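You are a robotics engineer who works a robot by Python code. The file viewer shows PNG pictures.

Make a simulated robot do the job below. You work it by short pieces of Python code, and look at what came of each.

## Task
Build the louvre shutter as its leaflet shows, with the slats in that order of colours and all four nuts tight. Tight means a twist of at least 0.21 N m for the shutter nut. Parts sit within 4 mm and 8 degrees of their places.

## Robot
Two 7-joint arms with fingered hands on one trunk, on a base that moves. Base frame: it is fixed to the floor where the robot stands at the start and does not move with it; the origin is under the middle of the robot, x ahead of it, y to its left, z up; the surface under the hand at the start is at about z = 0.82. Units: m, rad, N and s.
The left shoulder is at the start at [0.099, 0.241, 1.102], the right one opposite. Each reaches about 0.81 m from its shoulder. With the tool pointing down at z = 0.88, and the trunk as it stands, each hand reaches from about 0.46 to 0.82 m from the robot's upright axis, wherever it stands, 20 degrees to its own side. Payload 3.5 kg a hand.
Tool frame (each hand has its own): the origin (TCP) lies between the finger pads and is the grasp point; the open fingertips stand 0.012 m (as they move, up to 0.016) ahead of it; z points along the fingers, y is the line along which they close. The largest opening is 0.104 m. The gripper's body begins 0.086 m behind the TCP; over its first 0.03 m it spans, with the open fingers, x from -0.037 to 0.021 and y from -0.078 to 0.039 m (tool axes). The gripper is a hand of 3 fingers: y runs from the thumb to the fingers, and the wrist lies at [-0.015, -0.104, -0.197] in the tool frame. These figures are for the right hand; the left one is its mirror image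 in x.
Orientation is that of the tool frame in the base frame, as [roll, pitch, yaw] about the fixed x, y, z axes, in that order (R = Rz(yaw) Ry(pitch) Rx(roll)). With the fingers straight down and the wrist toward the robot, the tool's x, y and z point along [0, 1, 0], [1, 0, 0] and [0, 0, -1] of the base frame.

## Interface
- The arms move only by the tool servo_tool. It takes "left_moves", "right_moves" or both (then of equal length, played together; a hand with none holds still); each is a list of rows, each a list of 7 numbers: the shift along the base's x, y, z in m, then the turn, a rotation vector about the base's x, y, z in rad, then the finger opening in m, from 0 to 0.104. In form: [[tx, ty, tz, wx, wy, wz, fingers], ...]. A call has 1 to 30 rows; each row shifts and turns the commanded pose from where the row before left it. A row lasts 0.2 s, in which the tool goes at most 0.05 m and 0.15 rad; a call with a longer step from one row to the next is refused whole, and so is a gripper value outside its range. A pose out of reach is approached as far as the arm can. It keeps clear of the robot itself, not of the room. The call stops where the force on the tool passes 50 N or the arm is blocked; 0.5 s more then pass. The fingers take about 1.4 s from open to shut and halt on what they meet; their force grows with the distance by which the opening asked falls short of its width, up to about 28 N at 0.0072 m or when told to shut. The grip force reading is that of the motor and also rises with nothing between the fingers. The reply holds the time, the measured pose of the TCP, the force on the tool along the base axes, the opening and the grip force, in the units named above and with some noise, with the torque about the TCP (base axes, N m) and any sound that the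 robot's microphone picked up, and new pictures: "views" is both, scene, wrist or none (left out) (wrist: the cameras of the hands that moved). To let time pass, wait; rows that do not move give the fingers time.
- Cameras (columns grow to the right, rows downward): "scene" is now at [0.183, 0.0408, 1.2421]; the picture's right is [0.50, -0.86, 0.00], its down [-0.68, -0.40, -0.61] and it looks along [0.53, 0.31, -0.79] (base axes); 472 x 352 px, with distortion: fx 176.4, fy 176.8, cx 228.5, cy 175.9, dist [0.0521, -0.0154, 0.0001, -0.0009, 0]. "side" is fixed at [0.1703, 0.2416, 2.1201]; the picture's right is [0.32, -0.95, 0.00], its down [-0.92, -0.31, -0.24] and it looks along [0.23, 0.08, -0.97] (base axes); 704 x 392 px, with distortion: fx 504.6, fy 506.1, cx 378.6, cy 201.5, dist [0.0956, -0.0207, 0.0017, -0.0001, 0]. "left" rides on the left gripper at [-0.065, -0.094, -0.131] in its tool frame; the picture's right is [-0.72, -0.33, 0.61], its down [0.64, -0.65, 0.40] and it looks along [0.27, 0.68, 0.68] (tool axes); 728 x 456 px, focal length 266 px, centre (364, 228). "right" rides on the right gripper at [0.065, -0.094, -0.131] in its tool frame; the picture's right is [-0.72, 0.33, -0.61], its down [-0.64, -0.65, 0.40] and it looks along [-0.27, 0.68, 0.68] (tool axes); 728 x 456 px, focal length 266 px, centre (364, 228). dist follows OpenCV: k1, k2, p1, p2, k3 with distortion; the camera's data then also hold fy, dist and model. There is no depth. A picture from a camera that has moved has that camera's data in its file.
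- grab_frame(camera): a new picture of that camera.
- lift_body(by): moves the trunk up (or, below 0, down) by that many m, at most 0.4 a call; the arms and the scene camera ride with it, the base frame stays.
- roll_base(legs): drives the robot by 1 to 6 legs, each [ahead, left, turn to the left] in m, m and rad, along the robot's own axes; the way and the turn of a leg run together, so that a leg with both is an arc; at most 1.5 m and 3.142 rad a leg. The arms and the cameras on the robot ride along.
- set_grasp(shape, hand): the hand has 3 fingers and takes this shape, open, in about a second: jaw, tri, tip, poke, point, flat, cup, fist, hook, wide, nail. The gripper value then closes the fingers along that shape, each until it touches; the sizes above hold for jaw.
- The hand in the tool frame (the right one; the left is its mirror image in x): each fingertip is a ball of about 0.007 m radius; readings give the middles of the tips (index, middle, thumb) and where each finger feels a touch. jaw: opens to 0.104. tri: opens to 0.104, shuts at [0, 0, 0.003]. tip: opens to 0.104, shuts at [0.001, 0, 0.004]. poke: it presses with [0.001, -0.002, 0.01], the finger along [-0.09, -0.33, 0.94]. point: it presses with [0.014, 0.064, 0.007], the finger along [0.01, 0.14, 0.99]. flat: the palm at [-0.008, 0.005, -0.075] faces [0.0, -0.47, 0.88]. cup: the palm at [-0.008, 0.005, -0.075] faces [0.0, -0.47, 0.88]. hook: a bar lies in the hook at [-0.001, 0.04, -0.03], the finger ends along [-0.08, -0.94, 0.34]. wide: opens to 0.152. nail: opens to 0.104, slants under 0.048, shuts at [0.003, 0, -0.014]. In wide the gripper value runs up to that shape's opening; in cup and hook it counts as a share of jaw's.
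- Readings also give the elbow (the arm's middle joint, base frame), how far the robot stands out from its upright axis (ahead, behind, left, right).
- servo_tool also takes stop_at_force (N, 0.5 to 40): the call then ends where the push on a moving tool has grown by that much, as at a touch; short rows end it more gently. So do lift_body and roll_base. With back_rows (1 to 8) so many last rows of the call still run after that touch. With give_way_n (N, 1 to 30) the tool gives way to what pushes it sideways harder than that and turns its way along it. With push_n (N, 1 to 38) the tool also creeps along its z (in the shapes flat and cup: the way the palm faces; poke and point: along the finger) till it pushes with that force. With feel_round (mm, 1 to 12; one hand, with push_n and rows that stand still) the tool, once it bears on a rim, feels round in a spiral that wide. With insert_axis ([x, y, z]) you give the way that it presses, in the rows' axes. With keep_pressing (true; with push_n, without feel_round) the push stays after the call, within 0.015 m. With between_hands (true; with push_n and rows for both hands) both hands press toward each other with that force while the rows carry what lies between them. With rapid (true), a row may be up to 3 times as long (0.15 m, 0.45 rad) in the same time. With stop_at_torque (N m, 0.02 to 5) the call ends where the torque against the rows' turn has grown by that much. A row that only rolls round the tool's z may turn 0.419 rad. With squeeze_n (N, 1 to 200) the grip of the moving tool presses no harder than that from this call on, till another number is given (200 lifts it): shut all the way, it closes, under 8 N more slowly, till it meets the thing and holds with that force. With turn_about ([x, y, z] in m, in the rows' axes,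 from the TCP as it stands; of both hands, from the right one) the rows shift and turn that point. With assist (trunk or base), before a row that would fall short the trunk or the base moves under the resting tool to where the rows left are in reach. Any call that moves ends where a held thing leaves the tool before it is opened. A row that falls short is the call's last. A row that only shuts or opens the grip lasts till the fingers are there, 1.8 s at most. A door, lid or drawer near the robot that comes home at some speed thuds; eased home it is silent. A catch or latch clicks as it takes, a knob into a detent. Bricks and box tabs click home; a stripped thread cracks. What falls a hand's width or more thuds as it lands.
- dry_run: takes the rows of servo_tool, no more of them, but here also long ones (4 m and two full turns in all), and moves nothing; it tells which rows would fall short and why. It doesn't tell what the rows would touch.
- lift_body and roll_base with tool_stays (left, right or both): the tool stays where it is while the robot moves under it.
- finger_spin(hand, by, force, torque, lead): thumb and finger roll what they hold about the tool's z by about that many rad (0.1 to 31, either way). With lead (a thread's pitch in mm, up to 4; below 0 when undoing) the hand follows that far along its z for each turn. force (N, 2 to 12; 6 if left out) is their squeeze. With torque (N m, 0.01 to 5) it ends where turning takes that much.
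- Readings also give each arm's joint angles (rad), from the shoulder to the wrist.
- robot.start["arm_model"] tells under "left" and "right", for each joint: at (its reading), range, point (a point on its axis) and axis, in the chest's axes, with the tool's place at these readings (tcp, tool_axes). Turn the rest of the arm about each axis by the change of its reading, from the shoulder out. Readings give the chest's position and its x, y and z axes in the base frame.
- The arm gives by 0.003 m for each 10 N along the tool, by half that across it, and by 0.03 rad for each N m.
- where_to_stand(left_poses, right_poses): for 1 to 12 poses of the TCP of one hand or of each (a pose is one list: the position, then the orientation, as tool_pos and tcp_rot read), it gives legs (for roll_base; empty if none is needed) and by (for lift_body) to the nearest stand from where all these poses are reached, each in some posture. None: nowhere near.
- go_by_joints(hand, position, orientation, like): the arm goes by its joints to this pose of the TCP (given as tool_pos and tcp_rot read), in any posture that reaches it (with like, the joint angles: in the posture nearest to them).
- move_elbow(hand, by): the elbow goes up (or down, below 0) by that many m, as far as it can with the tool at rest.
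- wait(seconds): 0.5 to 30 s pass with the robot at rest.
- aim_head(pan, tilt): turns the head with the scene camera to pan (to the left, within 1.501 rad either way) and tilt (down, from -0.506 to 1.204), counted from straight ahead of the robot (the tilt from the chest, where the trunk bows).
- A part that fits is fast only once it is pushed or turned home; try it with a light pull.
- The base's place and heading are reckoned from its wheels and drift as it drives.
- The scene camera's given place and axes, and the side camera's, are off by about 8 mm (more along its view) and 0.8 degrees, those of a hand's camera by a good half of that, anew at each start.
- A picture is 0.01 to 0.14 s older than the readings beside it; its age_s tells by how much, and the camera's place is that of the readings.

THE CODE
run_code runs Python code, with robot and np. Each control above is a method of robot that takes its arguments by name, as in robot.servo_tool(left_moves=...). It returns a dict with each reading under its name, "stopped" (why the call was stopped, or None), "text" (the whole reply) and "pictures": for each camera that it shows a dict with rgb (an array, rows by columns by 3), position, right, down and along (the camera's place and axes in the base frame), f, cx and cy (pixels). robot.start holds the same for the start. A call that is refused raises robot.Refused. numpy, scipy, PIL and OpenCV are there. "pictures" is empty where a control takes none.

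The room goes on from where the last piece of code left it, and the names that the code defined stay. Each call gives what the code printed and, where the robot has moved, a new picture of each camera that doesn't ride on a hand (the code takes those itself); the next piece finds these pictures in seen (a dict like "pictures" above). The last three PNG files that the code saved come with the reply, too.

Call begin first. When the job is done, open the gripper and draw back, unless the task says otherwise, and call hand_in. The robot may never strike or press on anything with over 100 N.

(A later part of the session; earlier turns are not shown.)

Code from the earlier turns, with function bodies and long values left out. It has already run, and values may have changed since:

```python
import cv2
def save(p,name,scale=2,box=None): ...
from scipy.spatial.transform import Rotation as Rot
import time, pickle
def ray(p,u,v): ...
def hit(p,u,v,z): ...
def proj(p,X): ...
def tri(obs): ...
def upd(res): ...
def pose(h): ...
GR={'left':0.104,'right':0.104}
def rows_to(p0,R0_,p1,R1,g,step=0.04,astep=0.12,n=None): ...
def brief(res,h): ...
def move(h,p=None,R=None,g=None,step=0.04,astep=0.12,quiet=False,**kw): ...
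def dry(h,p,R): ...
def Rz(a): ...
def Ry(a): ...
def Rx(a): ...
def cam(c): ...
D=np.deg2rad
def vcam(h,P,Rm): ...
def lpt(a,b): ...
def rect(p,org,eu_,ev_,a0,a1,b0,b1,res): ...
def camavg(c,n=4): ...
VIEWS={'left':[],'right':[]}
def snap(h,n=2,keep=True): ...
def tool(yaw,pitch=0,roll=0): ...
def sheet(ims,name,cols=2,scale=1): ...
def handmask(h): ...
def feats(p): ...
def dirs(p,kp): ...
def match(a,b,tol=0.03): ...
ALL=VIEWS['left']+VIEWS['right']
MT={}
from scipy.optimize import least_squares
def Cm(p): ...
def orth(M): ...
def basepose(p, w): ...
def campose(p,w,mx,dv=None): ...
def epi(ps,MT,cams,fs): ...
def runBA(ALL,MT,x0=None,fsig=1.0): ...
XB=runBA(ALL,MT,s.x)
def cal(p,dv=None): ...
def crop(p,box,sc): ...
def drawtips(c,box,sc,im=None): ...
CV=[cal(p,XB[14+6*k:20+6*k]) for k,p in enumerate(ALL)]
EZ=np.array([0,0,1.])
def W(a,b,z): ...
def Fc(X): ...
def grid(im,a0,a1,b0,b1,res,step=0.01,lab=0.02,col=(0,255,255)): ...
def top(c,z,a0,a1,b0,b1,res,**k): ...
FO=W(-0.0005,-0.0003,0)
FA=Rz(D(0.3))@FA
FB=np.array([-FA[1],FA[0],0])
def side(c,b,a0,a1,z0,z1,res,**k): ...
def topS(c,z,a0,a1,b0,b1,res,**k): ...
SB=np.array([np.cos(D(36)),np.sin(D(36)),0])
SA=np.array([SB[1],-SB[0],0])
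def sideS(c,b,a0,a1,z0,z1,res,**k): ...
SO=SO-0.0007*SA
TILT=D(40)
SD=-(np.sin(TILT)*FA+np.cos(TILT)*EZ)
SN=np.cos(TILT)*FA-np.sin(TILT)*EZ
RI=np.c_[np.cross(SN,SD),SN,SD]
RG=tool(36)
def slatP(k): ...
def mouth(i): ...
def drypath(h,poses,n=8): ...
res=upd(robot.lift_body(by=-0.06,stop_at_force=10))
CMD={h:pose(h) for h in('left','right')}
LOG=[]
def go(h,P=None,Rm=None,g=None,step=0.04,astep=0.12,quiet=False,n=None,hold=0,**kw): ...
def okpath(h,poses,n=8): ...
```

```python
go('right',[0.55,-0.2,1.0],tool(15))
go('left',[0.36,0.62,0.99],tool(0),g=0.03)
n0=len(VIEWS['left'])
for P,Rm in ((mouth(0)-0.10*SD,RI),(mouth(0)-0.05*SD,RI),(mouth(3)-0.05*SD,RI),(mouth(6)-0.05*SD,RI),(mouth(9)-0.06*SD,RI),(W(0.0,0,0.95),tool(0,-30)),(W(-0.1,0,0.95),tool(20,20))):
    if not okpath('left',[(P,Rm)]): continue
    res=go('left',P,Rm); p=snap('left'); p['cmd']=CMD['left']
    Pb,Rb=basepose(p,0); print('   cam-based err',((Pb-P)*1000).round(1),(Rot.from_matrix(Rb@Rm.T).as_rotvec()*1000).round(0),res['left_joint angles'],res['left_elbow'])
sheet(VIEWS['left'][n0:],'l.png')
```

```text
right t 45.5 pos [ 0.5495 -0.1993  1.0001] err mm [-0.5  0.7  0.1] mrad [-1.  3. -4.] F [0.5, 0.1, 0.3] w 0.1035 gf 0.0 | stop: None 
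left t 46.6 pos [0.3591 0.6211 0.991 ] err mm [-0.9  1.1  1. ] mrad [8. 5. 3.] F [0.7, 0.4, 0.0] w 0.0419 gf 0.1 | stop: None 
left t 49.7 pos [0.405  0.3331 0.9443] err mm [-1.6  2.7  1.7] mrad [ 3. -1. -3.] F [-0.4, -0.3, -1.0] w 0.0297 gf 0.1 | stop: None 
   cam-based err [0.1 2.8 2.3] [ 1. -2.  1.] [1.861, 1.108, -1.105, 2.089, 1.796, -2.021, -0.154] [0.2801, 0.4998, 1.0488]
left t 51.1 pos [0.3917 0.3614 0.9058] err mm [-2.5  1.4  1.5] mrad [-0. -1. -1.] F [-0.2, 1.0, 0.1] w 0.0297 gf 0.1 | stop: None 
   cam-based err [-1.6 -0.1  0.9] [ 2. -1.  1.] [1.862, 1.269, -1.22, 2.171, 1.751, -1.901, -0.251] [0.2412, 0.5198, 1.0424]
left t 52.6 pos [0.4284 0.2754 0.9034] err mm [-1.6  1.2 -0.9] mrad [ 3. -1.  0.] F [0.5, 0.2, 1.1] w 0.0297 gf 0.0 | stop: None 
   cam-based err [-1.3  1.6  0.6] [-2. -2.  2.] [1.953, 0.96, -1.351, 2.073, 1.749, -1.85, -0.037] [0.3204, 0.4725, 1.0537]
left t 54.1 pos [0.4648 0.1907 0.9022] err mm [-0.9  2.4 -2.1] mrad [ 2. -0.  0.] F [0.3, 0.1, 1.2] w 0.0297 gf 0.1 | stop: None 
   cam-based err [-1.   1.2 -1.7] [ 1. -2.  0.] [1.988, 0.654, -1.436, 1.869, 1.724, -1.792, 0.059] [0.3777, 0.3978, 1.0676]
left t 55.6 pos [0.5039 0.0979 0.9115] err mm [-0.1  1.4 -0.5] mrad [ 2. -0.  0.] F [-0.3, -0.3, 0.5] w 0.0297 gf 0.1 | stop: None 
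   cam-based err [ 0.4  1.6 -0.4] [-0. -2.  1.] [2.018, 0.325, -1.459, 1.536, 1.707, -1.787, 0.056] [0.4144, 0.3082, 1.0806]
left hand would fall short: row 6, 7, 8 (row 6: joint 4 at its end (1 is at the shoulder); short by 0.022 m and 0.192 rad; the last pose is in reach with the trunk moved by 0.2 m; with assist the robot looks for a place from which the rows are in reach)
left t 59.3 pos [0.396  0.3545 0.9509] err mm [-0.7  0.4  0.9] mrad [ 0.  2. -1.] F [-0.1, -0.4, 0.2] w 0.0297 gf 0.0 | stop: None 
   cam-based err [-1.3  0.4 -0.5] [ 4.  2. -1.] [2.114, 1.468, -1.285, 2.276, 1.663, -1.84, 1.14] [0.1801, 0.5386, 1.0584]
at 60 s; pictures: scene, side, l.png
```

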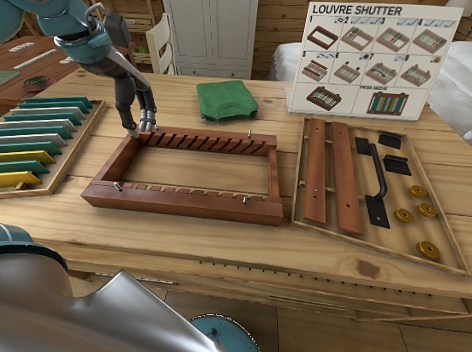

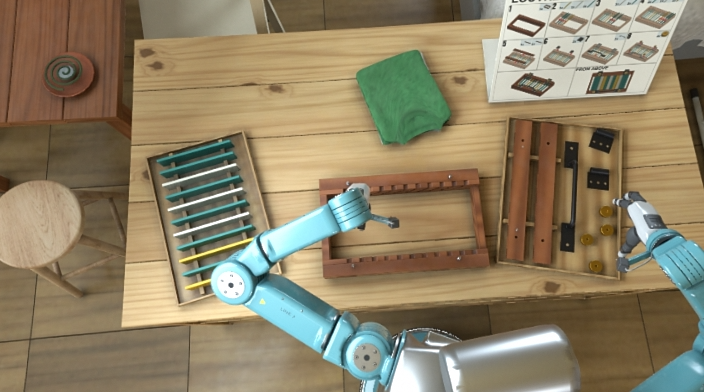

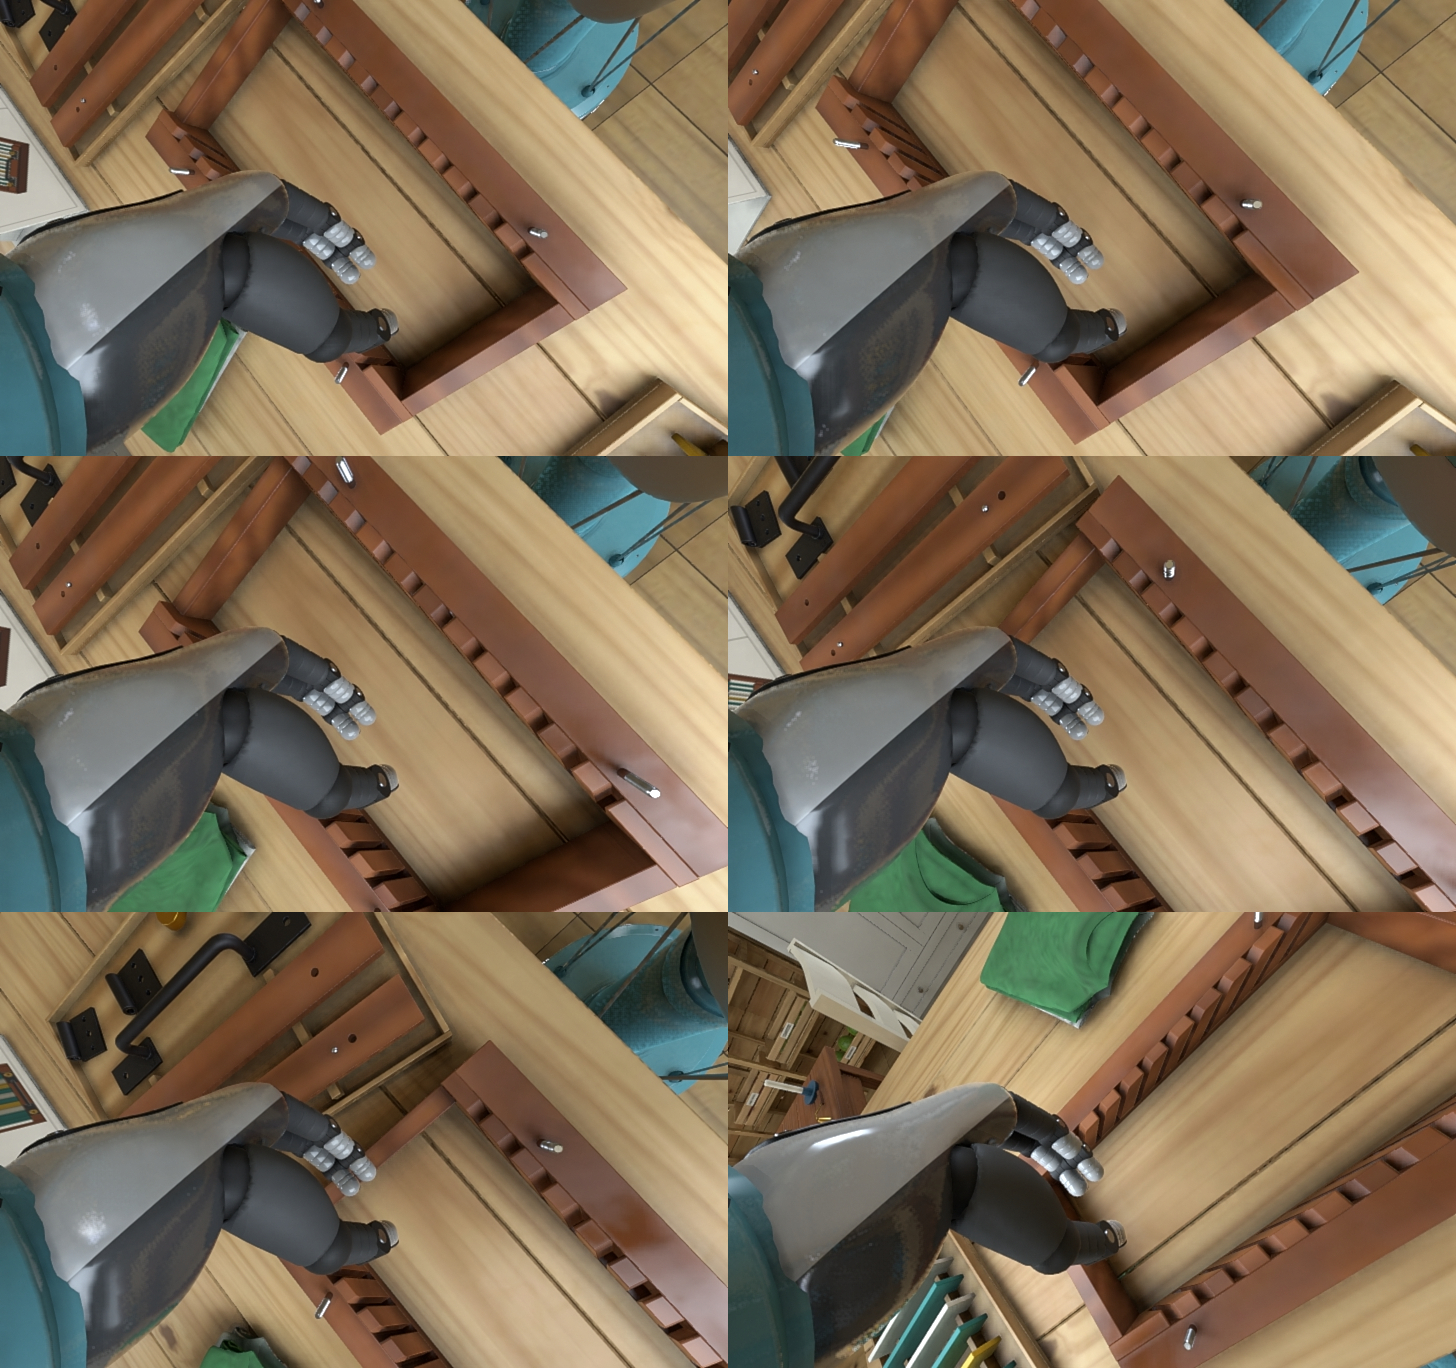

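```python
nold=len(ALL); ALL=ALL+VIEWS['left'][n0:]
for j in range(nold,len(ALL)):
    for i in range(j):
        m=match(ALL[i],ALL[j],0.02)
        if len(m)>=8: MT[i,j]=m
print({k:len(v) for k,v in MT.items() if k[1]>=nold})
XB=runBA(ALL,MT,XB)
MX={'left':XB[:7].copy(),'right':XB[7:14].copy()}
CV=[cal(p,XB[14+6*k:20+6*k]) for k,p in enumerate(ALL)]
sheet([top(CV[k],0.866,-0.22,0.22,-0.135,-0.07,0.0003) for k in (15,3,19,20,21,22)],'a.png',1)
sheet([top(CV[k],0.866,-0.22,0.22,0.07,0.135,0.0003) for k in (15,3,19,20,21,22)],'b.png',1)
```

```text
{(0, 18): 13, (1, 18): 27, (2, 18): 15, (3, 18): 9, (0, 19): 9, (1, 19): 16, (2, 19): 8, (18, 19): 127, (0, 20): 14, (1, 20): 18, (2, 20): 30, (18, 20): 99, (19, 20): 48, (1, 21): 11, (2, 21): 8, (18, 21): 27, (19, 21): 21, (20, 21): 40, (14, 22): 11, (18, 22): 13, (19, 22): 11, (20, 22): 17, (21, 22): 41, (0, 23): 21, (1, 23): 18, (2, 23): 11, (5, 23): 12, (6, 23): 12, (7, 23): 10, (8, 23): 12, (9, 23): 11, (15, 23): 9, (16, 23): 14, (18, 23): 27, (19, 23): 26, (20, 23): 14}
med 0.141398732854258 cost 2299.0797980126486
[-0.0044  0.0023  0.0003 -0.0043  0.0064  0.0001  1.2478] [-0.0036  0.0067  0.0034 -0.0005  0.0007 -0.0031  0.9956]
[0.0004 0.0005 0.0008 0.0006 0.0004 0.0007 0.2488 0.0005 0.0006 0.0009 0.0007 0.0006 0.0008 0.3344]
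view z rms [0.5472 0.6793 0.5439 0.6106 0.7886 0.57  ]
at 60 s; pictures: a.png, b.png
```

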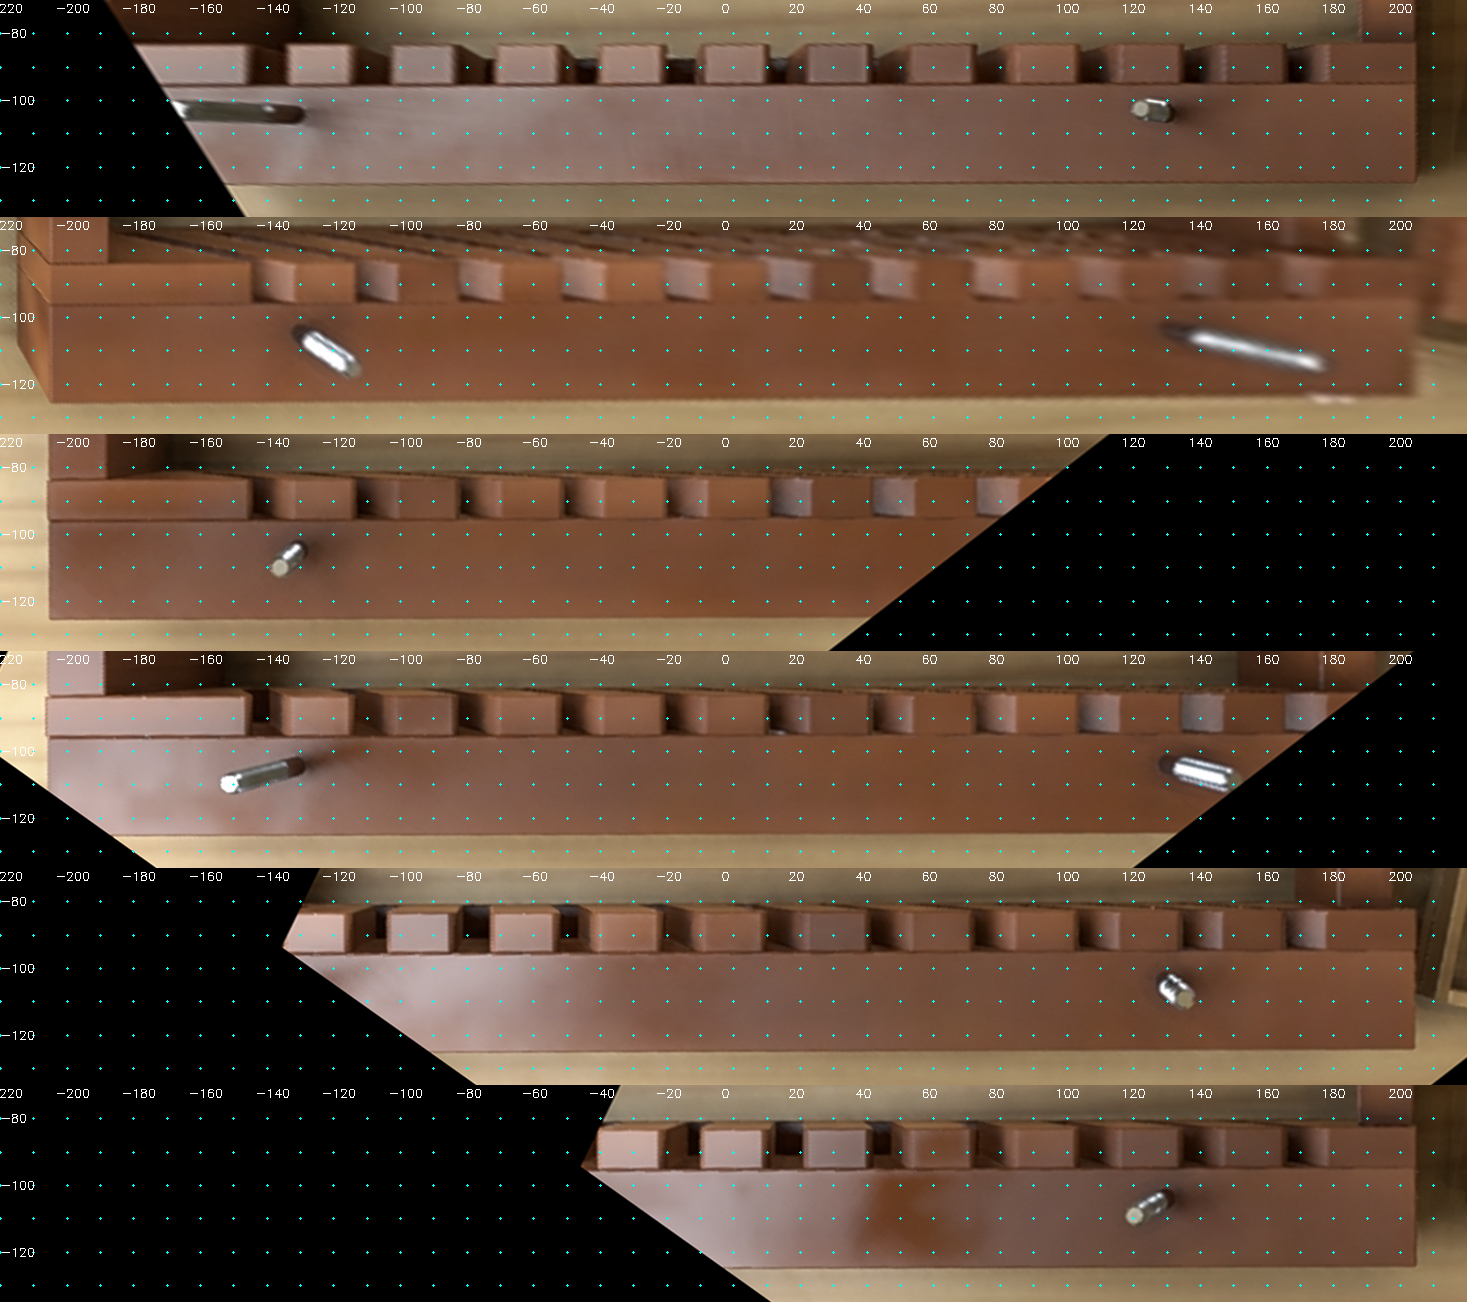

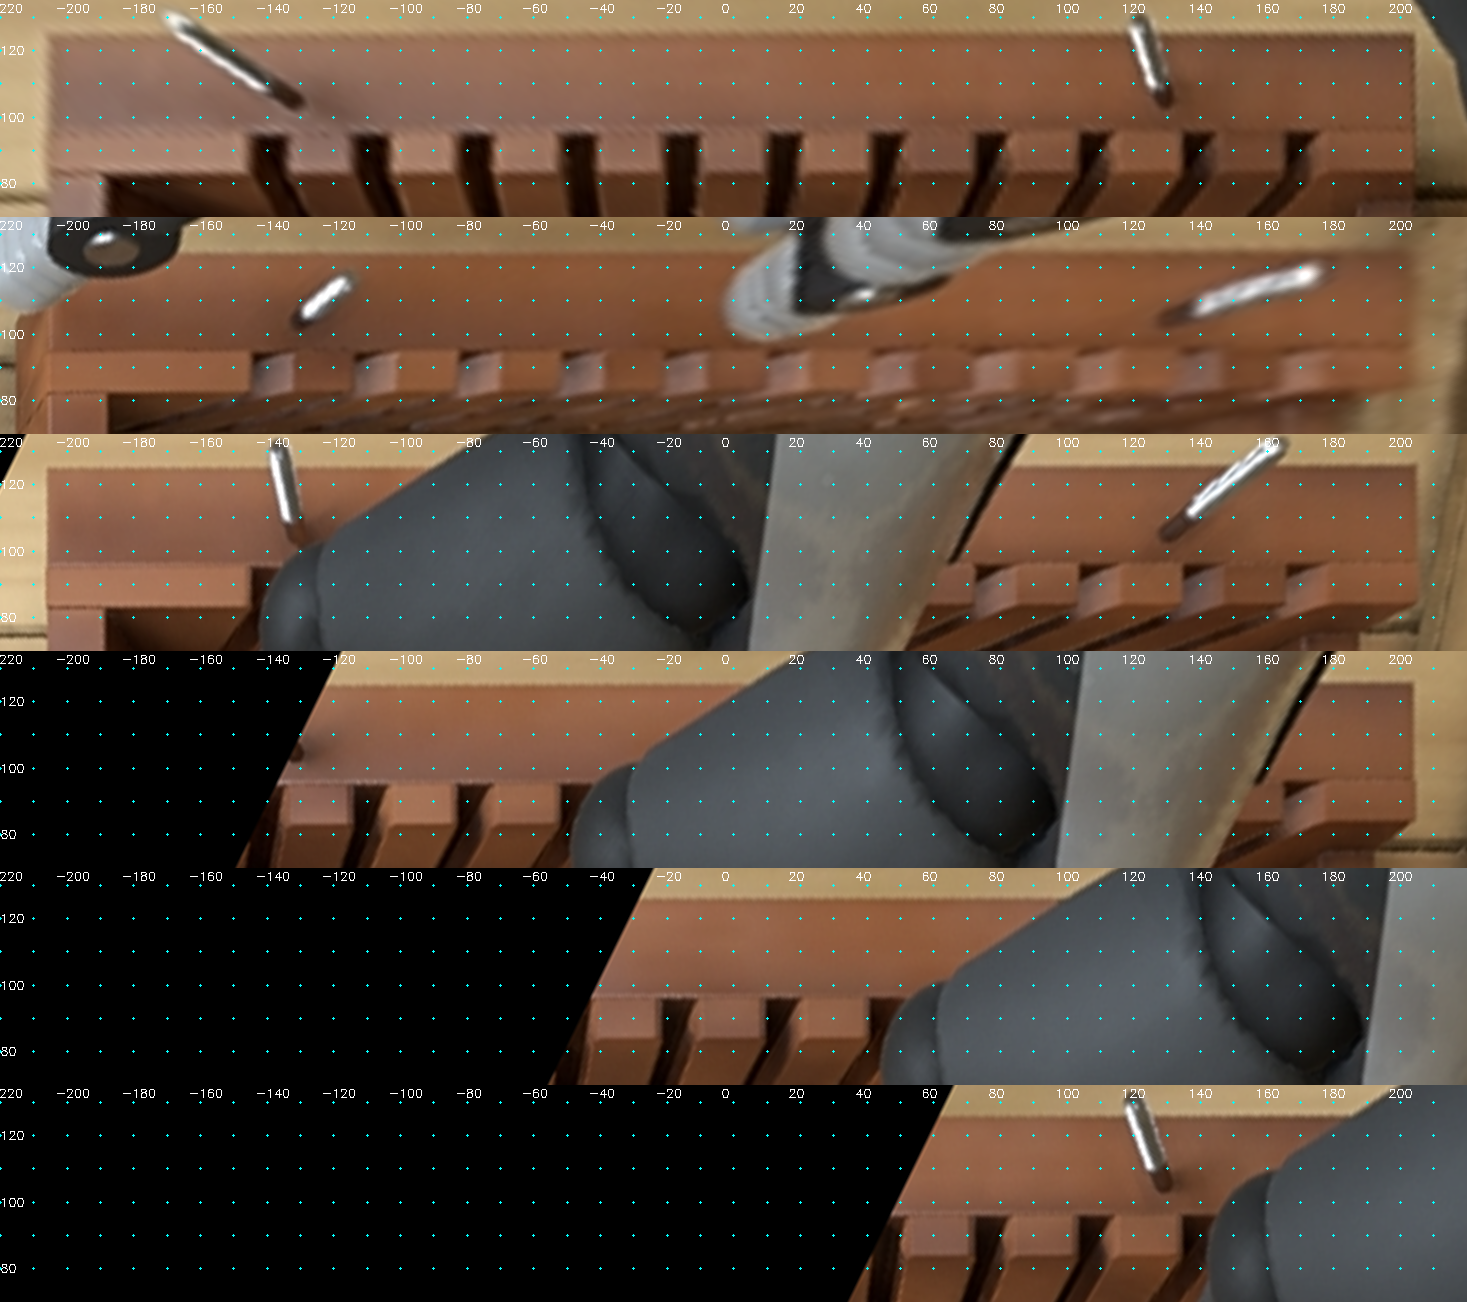

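```python
from scipy.ndimage import map_coordinates
def hmask(c):
    h=c['hand']; w=c['state'][h+'_gripper_width']
    if w>0.07: return handmask(h)
    m=np.full((456,728),255,np.uint8)
    poly=np.array([(0,205),(275,162),(345,205),(385,255),(408,320),(390,352),(320,372),(220,335),(100,456),(0,456)])
    if w>0.035: m=handmask(h)
    if h=='right': poly=np.c_[722-poly[:,0],poly[:,1]-10]
    cv2.fillPoly(m,[poly.astype(np.int32)],0); return m
def samples(segs,ds):
    pts=[];tg=[];ids=[]
    for k,(A,B) in enumerate(segs):
        L=np.linalg.norm(B-A); n=max(2,int(L/ds))
        for t in (np.arange(n)+0.5)/n: ids.append((k,t))
    return np.array(ids)
def segpts(segs,ids):
    S=np.array(segs); k=ids[:,0].astype(int); t=ids[:,1:2]
    return S[k,0]*(1-t)+S[k,1]*t, S[k,1]-S[k,0]
def findedges(c,X,T,rng=2.5,mask=None,minstr=5):
    if 'f32' not in c: c['f32']=cv2.GaussianBlur(c['rgb'].astype(np.float32),(0,0),0.5)
    uv=proj(c,X); t=proj(c,X+T/np.linalg.norm(T,axis=1,keepdims=True)*1e-4)-uv; t/=np.linalg.norm(t,axis=1,keepdims=True); n=np.c_[-t[:,1],t[:,0]]
    ok=((X-c['position'])@c['along']>0.03)&(uv[:,0]>4)&(uv[:,0]<723)&(uv[:,1]>4)&(uv[:,1]<451)
    if mask is not None:
        ui=np.clip(uv.round().astype(int),0,[727,455]); ok&=mask[ui[:,1],ui[:,0]]>0
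    s=np.arange(-rng-0.5,rng+0.51,0.125)
    prof=0
    for dt in(-1,0,1):
        Q=uv[:,None]+s[None,:,None]*n[:,None]+dt*t[:,None]
        prof=prof+np.stack([map_coordinates(c['f32'][...,ch],[Q[...,1],Q[...,0]],order=1,mode='nearest') for ch in range(3)],-1)/3
    g=np.linalg.norm(prof[:,8:]-prof[:,:-8],axis=-1); sg=s[4:-4]
    k=g.argmax(1); st=g.max(1); ok&=(k>0)&(k<len(sg)-1)&(st>minstr)
    wt=np.clip(g-0.75*st[:,None],0,None)*(np.abs(sg[None]-sg[k][:,None])<1.2); off=(wt*sg).sum(1)/(wt.sum(1)+1e-9)
    return ok,uv+off[:,None]*n,n,st
def shifted(c,dv):
    # move the tool (and camera) by dv about the TCP
    Rm=Rot.from_rotvec(dv[3:]).as_matrix(); d=dict(c)
    d['position']=c['tcp']+dv[:3]+Rm@(c['position']-c['tcp']); d['tcp']=c['tcp']+dv[:3]; d['R']=Rm@c['R']
    for k in('right','down','along'): d[k]=Rm@c[k]
    return d
def framesegs(q,teeth=True):
    x,y,yaw,zt,La,Lb,bi,bs,m0,pt,w=q
    B=np.array([np.cos(yaw),np.sin(yaw),0]);A=np.array([B[1],-B[0],0]);O=np.array([x,y,zt])
    Wf=lambda a,b:O+a*A+b*B
    S=[]
    for s in(-1,1):
        S.append((Wf(-La+.003,s*Lb),Wf(La-.003,s*Lb)))
        for e in(-1,1): S.append((Wf(e*La,s*(bi+.003)),Wf(e*La,s*(Lb-.003))))
        if teeth:
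          for i in range(11):
            m=m0+pt*i
            for e in(-1,1): S.append((Wf(m+e*w/2,s*(bi+.002)),Wf(m+e*w/2,s*(bs-.002))))
            if i<10: S.append((Wf(m+w/2+.003,s*bi),Wf(m+pt-w/2-.003,s*bi)))
            S.append((Wf(m-w/2+.002,s*bs),Wf(m+w/2-.003,s*bs)))
    return S
def rob(e): return np.sign(e)*np.sqrt(2*np.log1p(e*e/2))
def fitmodel(segf,q0,qsig,cs,ds=0.004,vsig=(0.0005,0.0007),rngs=(3,2,1.5),masks=None,pxs=0.4,verbose=True,minstr=5,wt=0.5):
    q0=np.array(q0,float); qsig=np.array(qsig,float); nq=len(q0)
    sig=np.r_[qsig,np.tile([vsig[0]]*3+[vsig[1]]*3,len(cs))]; z=np.zeros(len(sig))
    ids=samples(segf(q0),ds)
    if masks is None: masks=[hmask(c) for c in cs]
    for c in cs:
        if 'f32' not in c: c['f32']=cv2.GaussianBlur(c['rgb'].astype(np.float32),(0,0),0.5)
    for rng in rngs:
        x=z*sig; X,T=segpts(segf(q0+x[:nq]),ids)
        obs=[findedges(shifted(c,x[nq+6*k:nq+6*k+6]),X,T,rng,masks[k],minstr) for k,c in enumerate(cs)]
        def res(z):
            x=z*sig; X,T=segpts(segf(q0+x[:nq]),ids)
            return [((proj(shifted(c,x[nq+6*k:nq+6*k+6]),X[o[0]])-o[1][o[0]])*o[2][o[0]]).sum(1) for k,(c,o) in enumerate(zip(cs,obs))]
        s=least_squares(lambda z:np.r_[wt*rob(np.concatenate(res(z))/pxs),z],z,max_nfev=12); z=s.x
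    x=z*sig; sd=np.sqrt(np.diag(np.linalg.inv(s.jac.T@s.jac)))*sig; rr=res(z)
    if verbose: print('n',[len(r_) for r_ in rr],'med',[round(float(np.median(np.abs(r_))),2) if len(r_) else None for r_ in rr])
    return q0+x[:nq],sd[:nq],[shifted(c,x[nq+6*k:nq+6*k+6]) for k,c in enumerate(cs)],x[nq:].reshape(-1,6)
q0=[FO[0],FO[1],np.arctan2(FB[1],FB[0]),0.867,0.2045,0.1245,0.0828,0.0953,-0.139,0.031,0.0125]
ks=(0,1,2,3,14,15,16,18,19,20,21,22,23)
t0=time.time()
QF,sd,cs,dv=fitmodel(framesegs,q0,[.003,.003,.01,.003,.002,.002,.002,.002,.002,.0005,.002],[CV[k] for k in ks])
np.set_printoptions(precision=5); print(QF,sd,np.degrees(QF[2]),time.time()-t0); print((dv*1000).round(1)); np.set_printoptions(precision=4)
```

```text
n [193, 305, 213, 310, 261, 373, 318, 239, 217, 217, 197, 153, 229] med [0.11, 0.15, 0.15, 0.14, 0.16, 0.22, 0.12, 0.15, 0.11, 0.11, 0.12, 0.1, 0.11]
[ 0.43461  0.26223  0.39775  0.86708  0.2045   0.12449  0.08306  0.0949  -0.13764  0.03089  0.01238] [0.00015 0.00016 0.00025 0.00025 0.00018 0.00011 0.00008 0.00009 0.00016 0.00003 0.00007] 22.78950024717287 9.640941858291626
[[ 0.1 -0.1  0.3 -0.4 -0.3  0.6]
 [ 0.2 -0.   0.1 -0.6 -0.1 -0.2]
 [-0.2 -0.   0.3 -0.5  0.  -0.7]
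 [-0.  -0.1  0.5 -0.6 -0.2 -0.9]
 [-0.1 -0.2  0.4 -0.  -0.1  0.5]
 [ 0.3  0.4 -0.3  0.2 -0.4  1.7]
 [ 0.2  0.3 -0.3  0.2 -0.1  0.6]
 [-0.  -0.  -0.2 -0.3 -0.5 -0.4]
 [-0.1 -0.1 -0.2 -0.4 -0.4 -0.1]
 [-0.1 -0.1  0.1 -0.2 -0.4 -0.3]
 [-0.1 -0.1 -0.4 -0.6  0.  -0.4]
 [ 0.1 -0.4 -0.3 -0.2 -0.3 -0.2]
 [-0.2  0.4  0.1 -0.2 -0.3 -0.4]]
at 60 s; pictures: none, as the robot has not moved
```

```python
def setframe(q):
    global FO,FA,FB,ZT,SD,SN,RI
    FO=np.array([q[0],q[1],0]);FB=np.array([np.cos(q[2]),np.sin(q[2]),0]);FA=np.array([FB[1],-FB[0],0]);ZT=q[3]
    SD=-(np.sin(TILT)*FA+np.cos(TILT)*EZ); SN=np.cos(TILT)*FA-np.sin(TILT)*EZ; RI=np.c_[np.cross(SN,SD),SN,SD]
setframe(QF)
for k,c in zip(ks,cs): CV[k]=c
def mouth(i): return W(QF[8]+QF[9]*i,0,ZT)
def sidez(c,b,a0,a1,res=0.0001):
    im=rect(c,W(0,b,0),FA,EZ,a0,a1,0.815,0.878,res); im=np.clip(255*(im/255.)**0.55,0,255).astype(np.uint8)
    im=grid(im,a0,a1,0.815,0.878,res,step=0.005,lab=0.01)
    for i in range(11):
        m=QF[8]+QF[9]*i
        for t in np.arange(0,0.04,0.001):
            cv2.circle(im,(int(round((m-t*np.tan(TILT)-a0)/res)),int(round((0.878-ZT+t)/res))),1,(255,0,0),-1)
    return im
sheet([sidez(CV[23],0.083,-0.14,0.02),sidez(CV[15],0.083,0.02,0.18)],'a.png',1)
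sheet([sidez(CV[21],0.083,-0.1,0.06),sidez(CV[22],0.083,0.0,0.16)],'b.png',1)
def slatsegs(q):
    x,y,yaw,zt,L,th,pt=q
    B=np.array([np.cos(yaw),np.sin(yaw),0]);A=np.array([B[1],-B[0],0]);O=np.array([x,y,zt]);S=[]
    for k in range(11):
        b=(5-k)*pt
        for e in(-1,1):
            S.append((O+(b+e*th)*B-(L-.003)*A,O+(b+e*th)*B+(L-.003)*A))
            for j in range(3): S.append((O+(b-th*.5)*B+e*L*A,O+(b+th*.5)*B+e*L*A))
    return S
QS,sd,cs2,dv=fitmodel(slatsegs,[SO[0],SO[1],D(36),0.8675,0.0935,0.003,0.0335],[.003,.003,.01,.003,.002,.001,.001],[CV[k] for k in (4,5,6,7,8,9)],ds=0.01)
print(QS*1000,sd*1000,np.degrees(QS[2]))
```

```text
n [94, 257, 233, 384, 481, 246] med [0.17, 0.13, 0.12, 0.14, 0.13, 0.16]
[303.8001 729.7494 628.6641 867.2127  93.9019   3.3214  33.5436] [0.2366 0.2996 0.4515 0.6783 0.2495 0.0204 0.0875] 36.01979715609138
at 60 s; pictures: a.png, b.png
```

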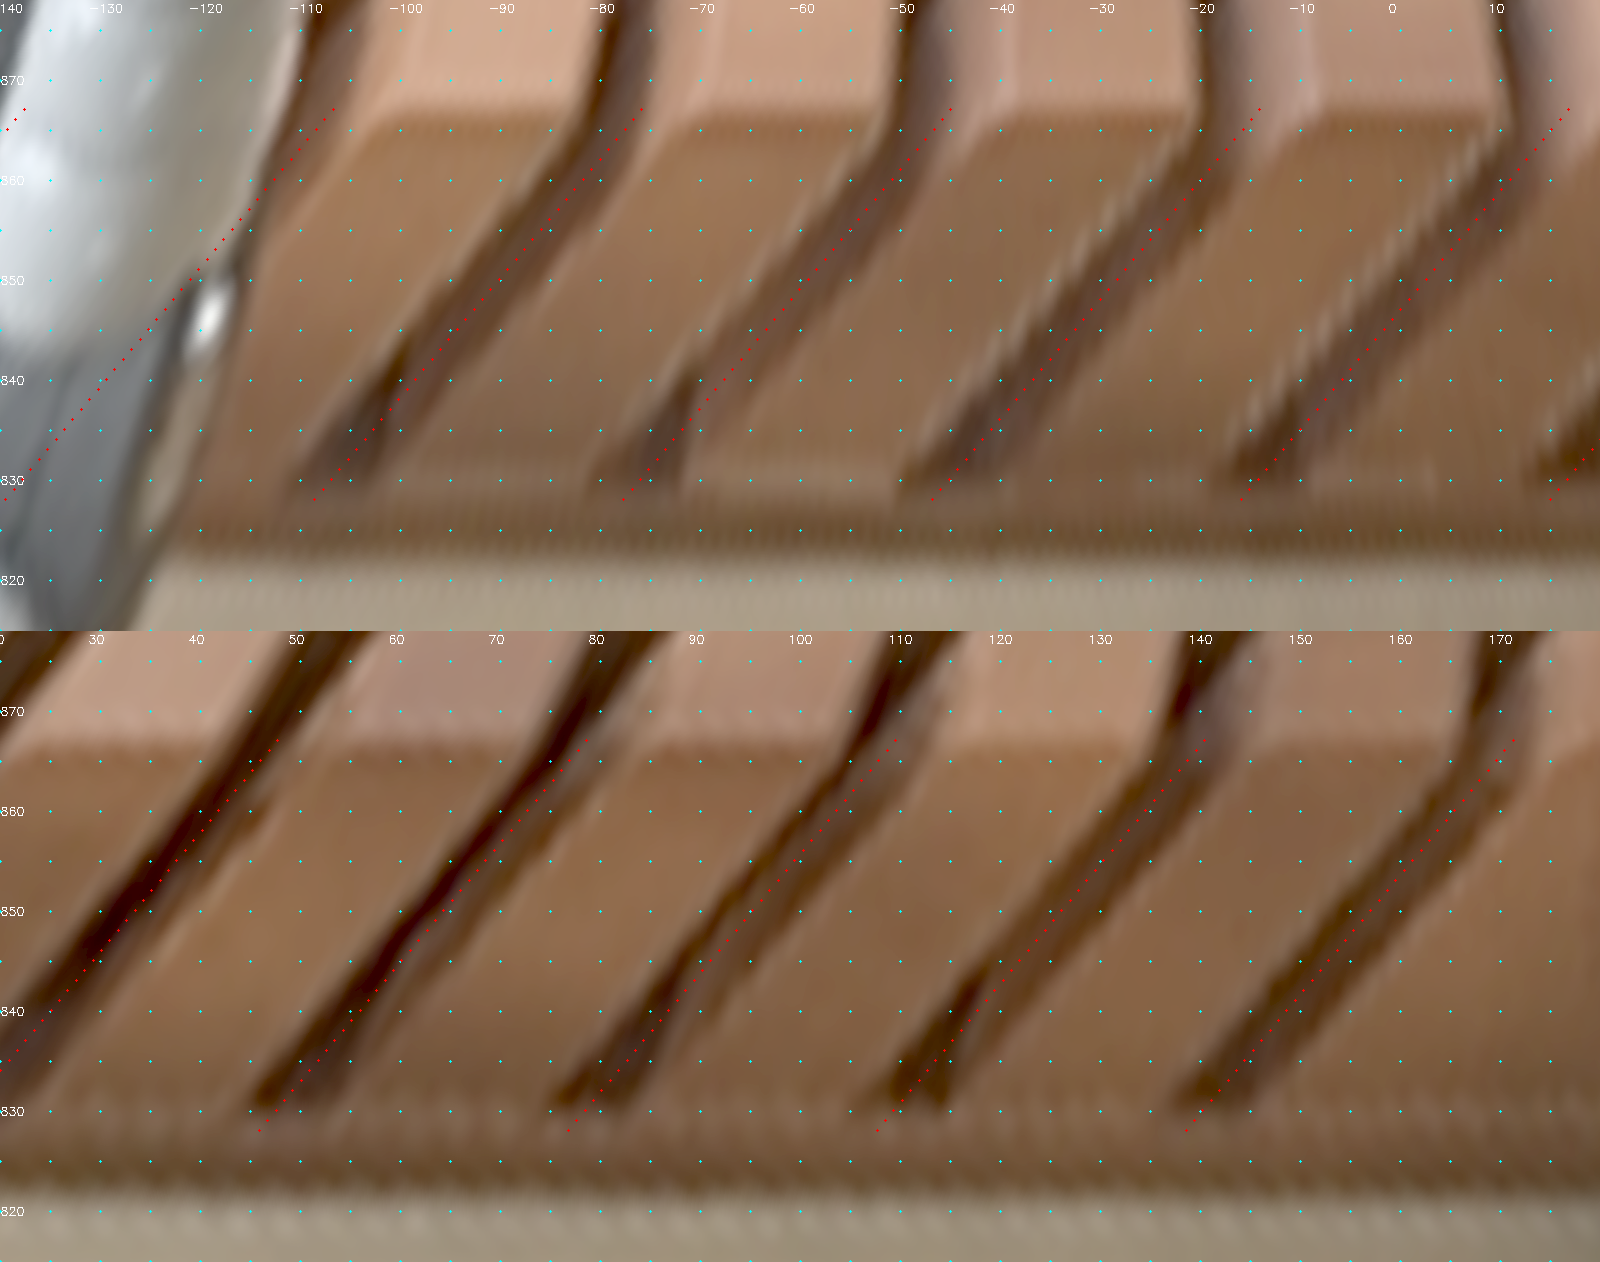

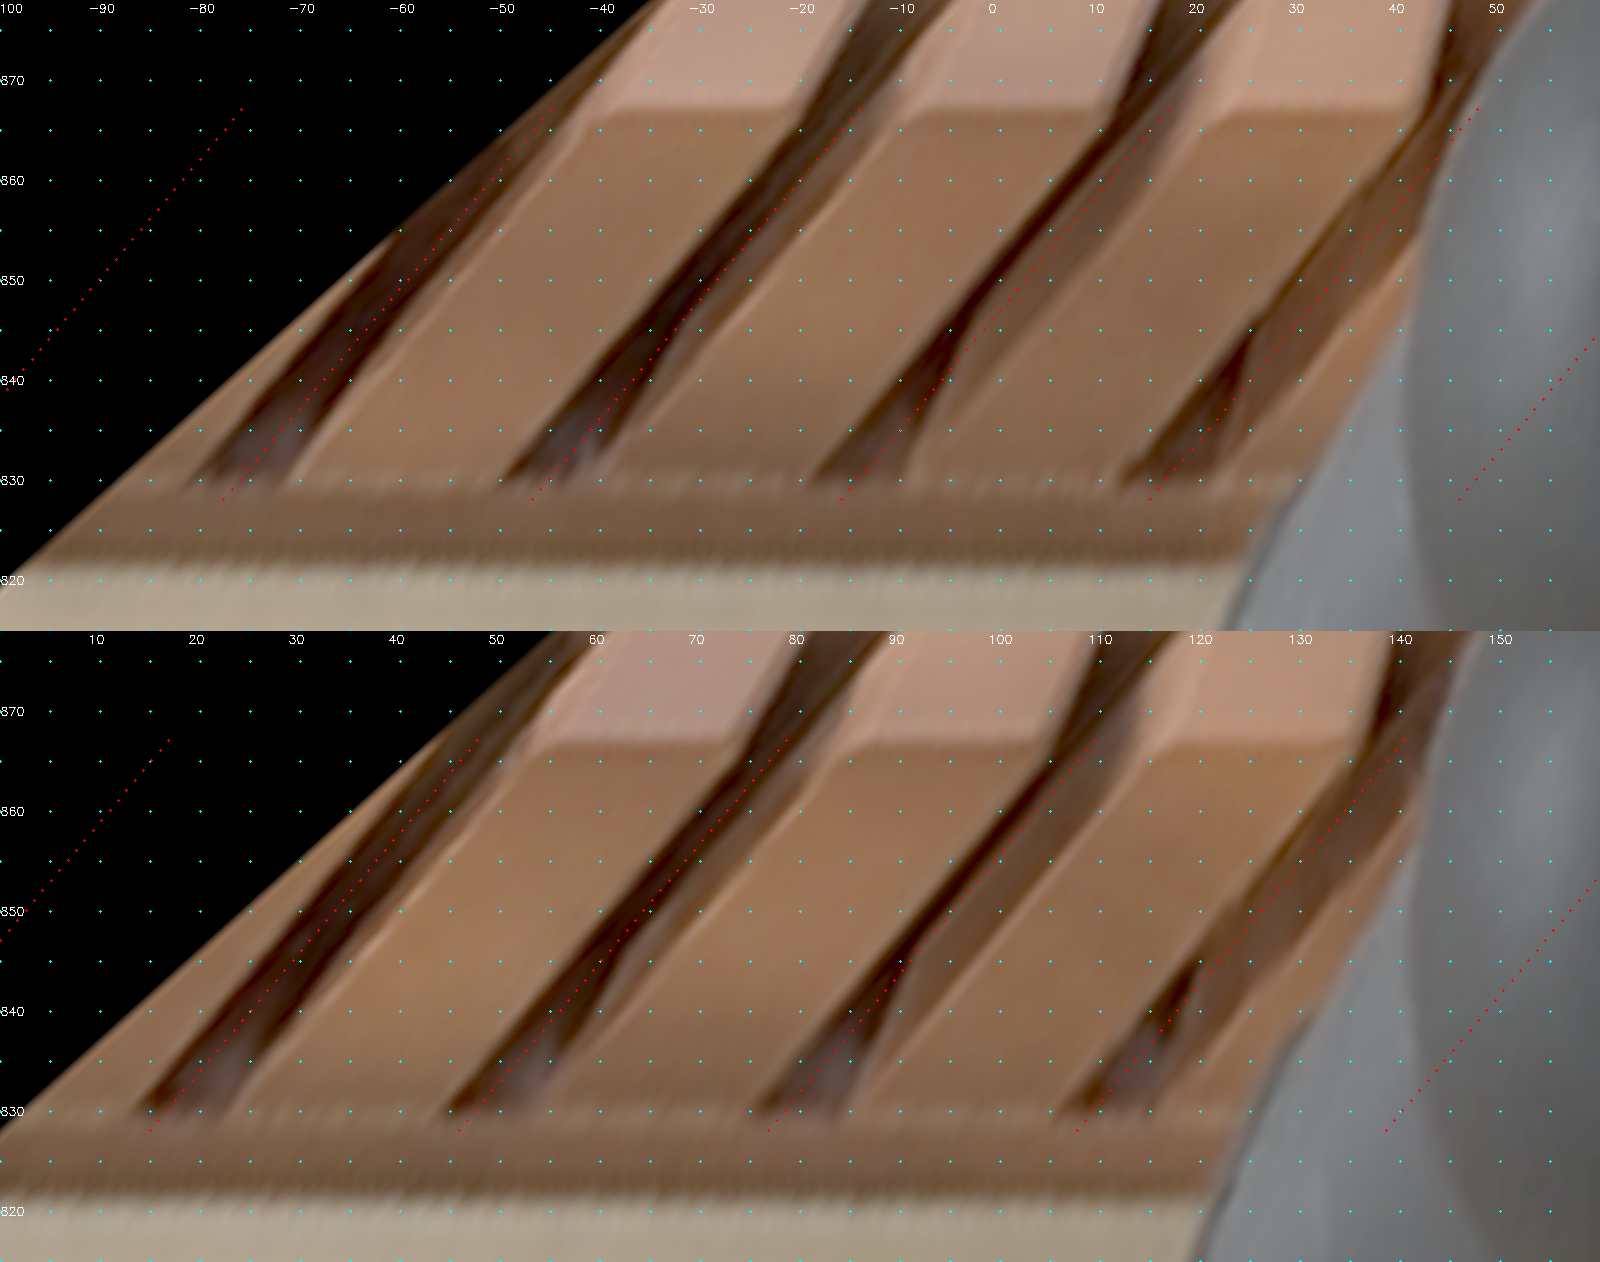

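```python
SO=np.array([QS[0],QS[1],0]);SB=np.array([np.cos(QS[2]),np.sin(QS[2]),0]);SA=np.array([SB[1],-SB[0],0]);RG=tool(np.degrees(QS[2]))
def slatP(k): return SO+(5-k)*QS[6]*SB
INTRAY=list(range(11))
def traysegs(q):
    S=slatsegs(QS); S=[S[8*k+j] for k in INTRAY for j in range(8)]
    return S
def locate_tray(c):
    q,sd,cs,dv=fitmodel(traysegs,[0],[1],[c],ds=0.008,vsig=(0.0007,0.001),verbose=False)
    return cs[0],dv[0]
def resync(c):
    h=c['hand']; d=c['tcp']-CMD[h][0]; w=Rot.from_matrix(c['R']@CMD[h][1].T).as_rotvec()
    CMD[h]=(c['tcp'].copy(),c['R'].copy()); return (d*1000).round(1),(w*1000).round(1)
k=9
go('left',[0.33,0.55,0.97],RG,g=0.018)
print(okpath('left',[(slatP(k)+0.90*EZ,RG),(slatP(k)+0.86*EZ,RG)]))
go('left',slatP(k)+0.94*EZ,RG)
go('left',slatP(k)+0.89*EZ,RG)
c,dv=locate_tray(cal(snap('left',keep=False))); print(dv*1000,resync(c)); print(c['state']['left_fingertips'],c['state']['left_joint angles'])
save(c,'l.png',2)
```

```text
left t 61.4 pos [0.3275 0.5509 0.9695] err mm [-2.5  0.9 -0.5] mrad [-3.  1.  1.] F [0.6, -0.1, -1.1] w 0.0161 gf 0.1 | stop: None 
True
left t 62.8 pos [0.1951 0.6522 0.9387] err mm [-0.2  1.4 -1.3] mrad [-3.  1.  1.] F [-0.5, -0.1, -0.2] w 0.0161 gf 0.2 | stop: None 
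left t 63.8 pos [0.197  0.6528 0.8892] err mm [ 1.7  2.  -0.8] mrad [-2.  2.  1.] F [0.1, 0.7, -0.8] w 0.0161 gf 0.0 | stop: None 
[-0.5513  0.7684 -0.8698  0.3731 -0.1829 -0.0573] (array([ 0.3,  2.9, -1.2]), array([-0.9,  1.3,  1.8]))
[[-0.0061, 0.0156, 0.0043], [0.011, 0.0168, 0.0042], [-0.0007, -0.0178, 0.0024]] [2.391, 2.485, -1.396, 1.977, 1.333, -1.534, 0.01]
at 64 s; pictures: scene, side, l.png
```

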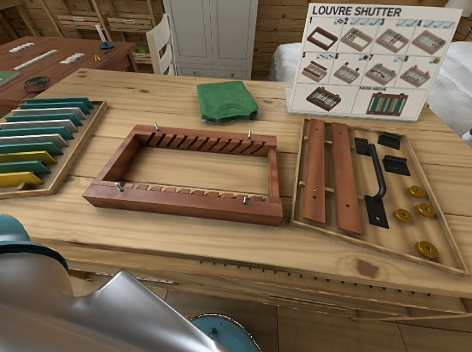

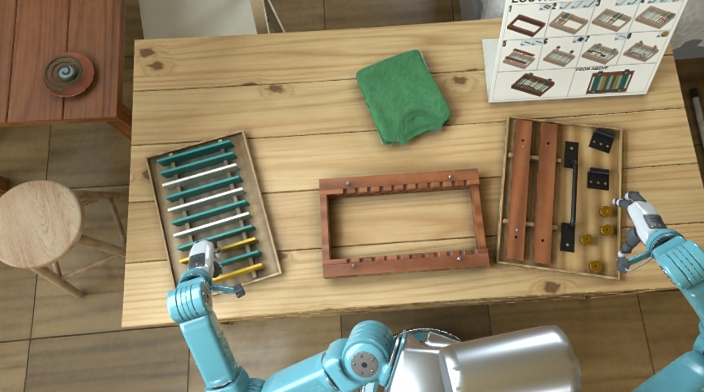

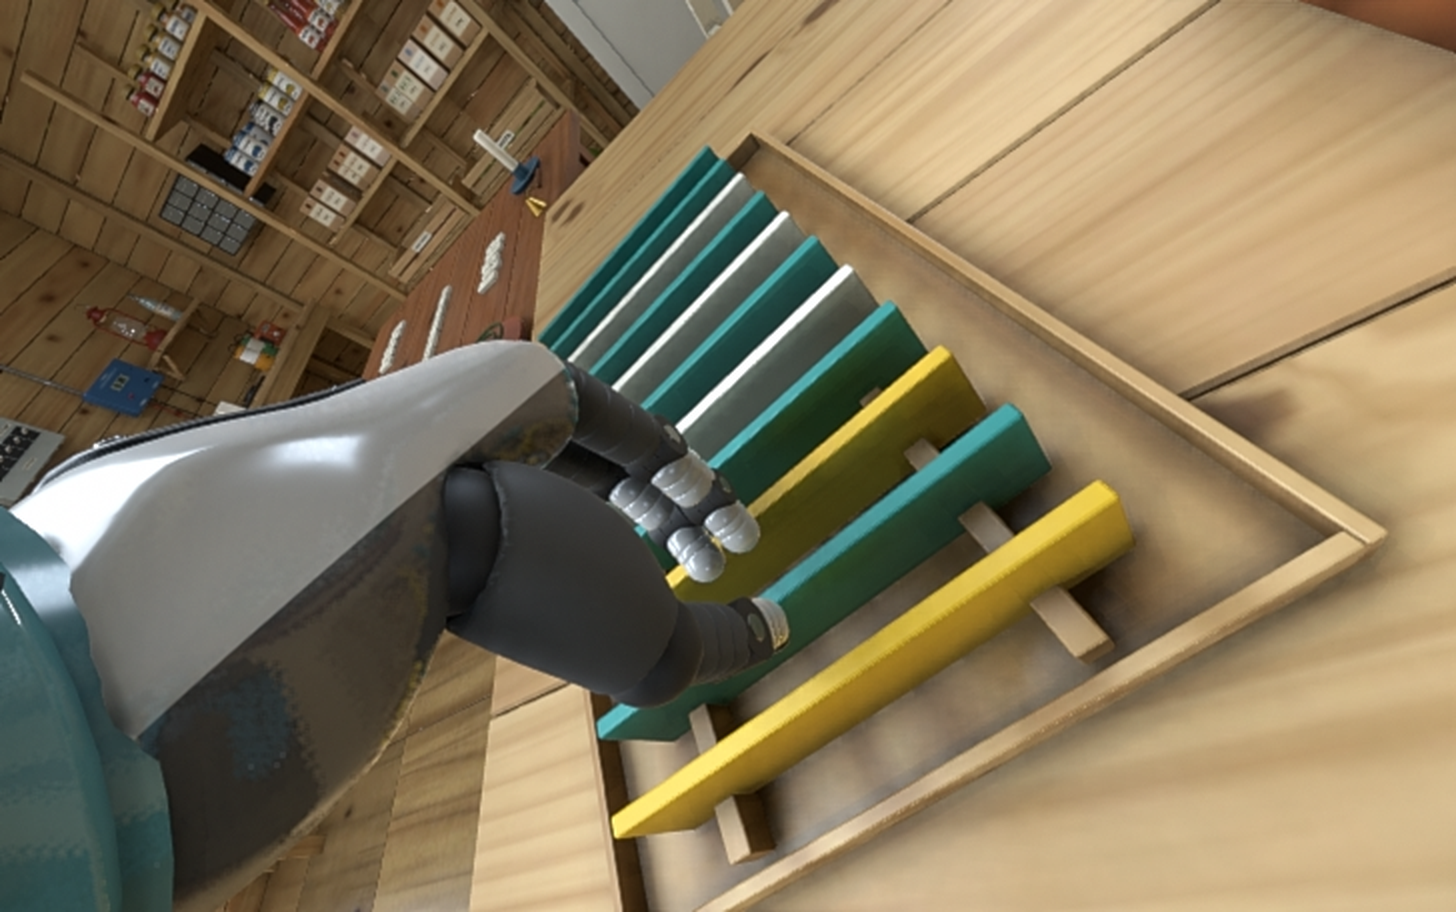

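```python
def toolhit(c,u,v,axis,val):
    o,d=ray(c,u,v); o=c['R'].T@(o-c['tcp']); d=c['R'].T@d
    return o+d*(val-o[axis])/d[axis]
print('thumb pin',toolhit(c,757/2,630/2,0,-0.008))
print('index DIP',toolhit(c,720/2,485/2,0,-0.013),'PIP',toolhit(c,675/2,432/2,0,-0.014))
print('thumb outline',[toolhit(c,u/2,v/2,0,0).round(4) for u,v in((780,650),(740,672),(700,688),(650,706),(610,695))])
im=rect(c,c['tcp'],c['R'][:,1],-c['R'][:,2],-0.07,0.07,-0.03,0.08,0.00015)
save(grid(im,-0.07,0.07,-0.03,0.08,0.00015,lab=0.01),'a.png',1)
save(drawtips(c,np.array([280,190,420,370]),6),'b.png',1)
```

```text
thumb pin [-0.008  -0.0279 -0.0131]
index DIP [-0.013   0.0253 -0.0074] PIP [-0.014   0.0407 -0.0245]
thumb outline [array([ 0.    , -0.0247,  0.0108]), array([ 0.    , -0.0353, -0.015 ]), array([ 0.    , -0.0417, -0.0333]), array([ 0.    , -0.0473, -0.0505]), array([ 0.    , -0.0461, -0.0602])]
at 64 s; pictures: a.png, b.png
```

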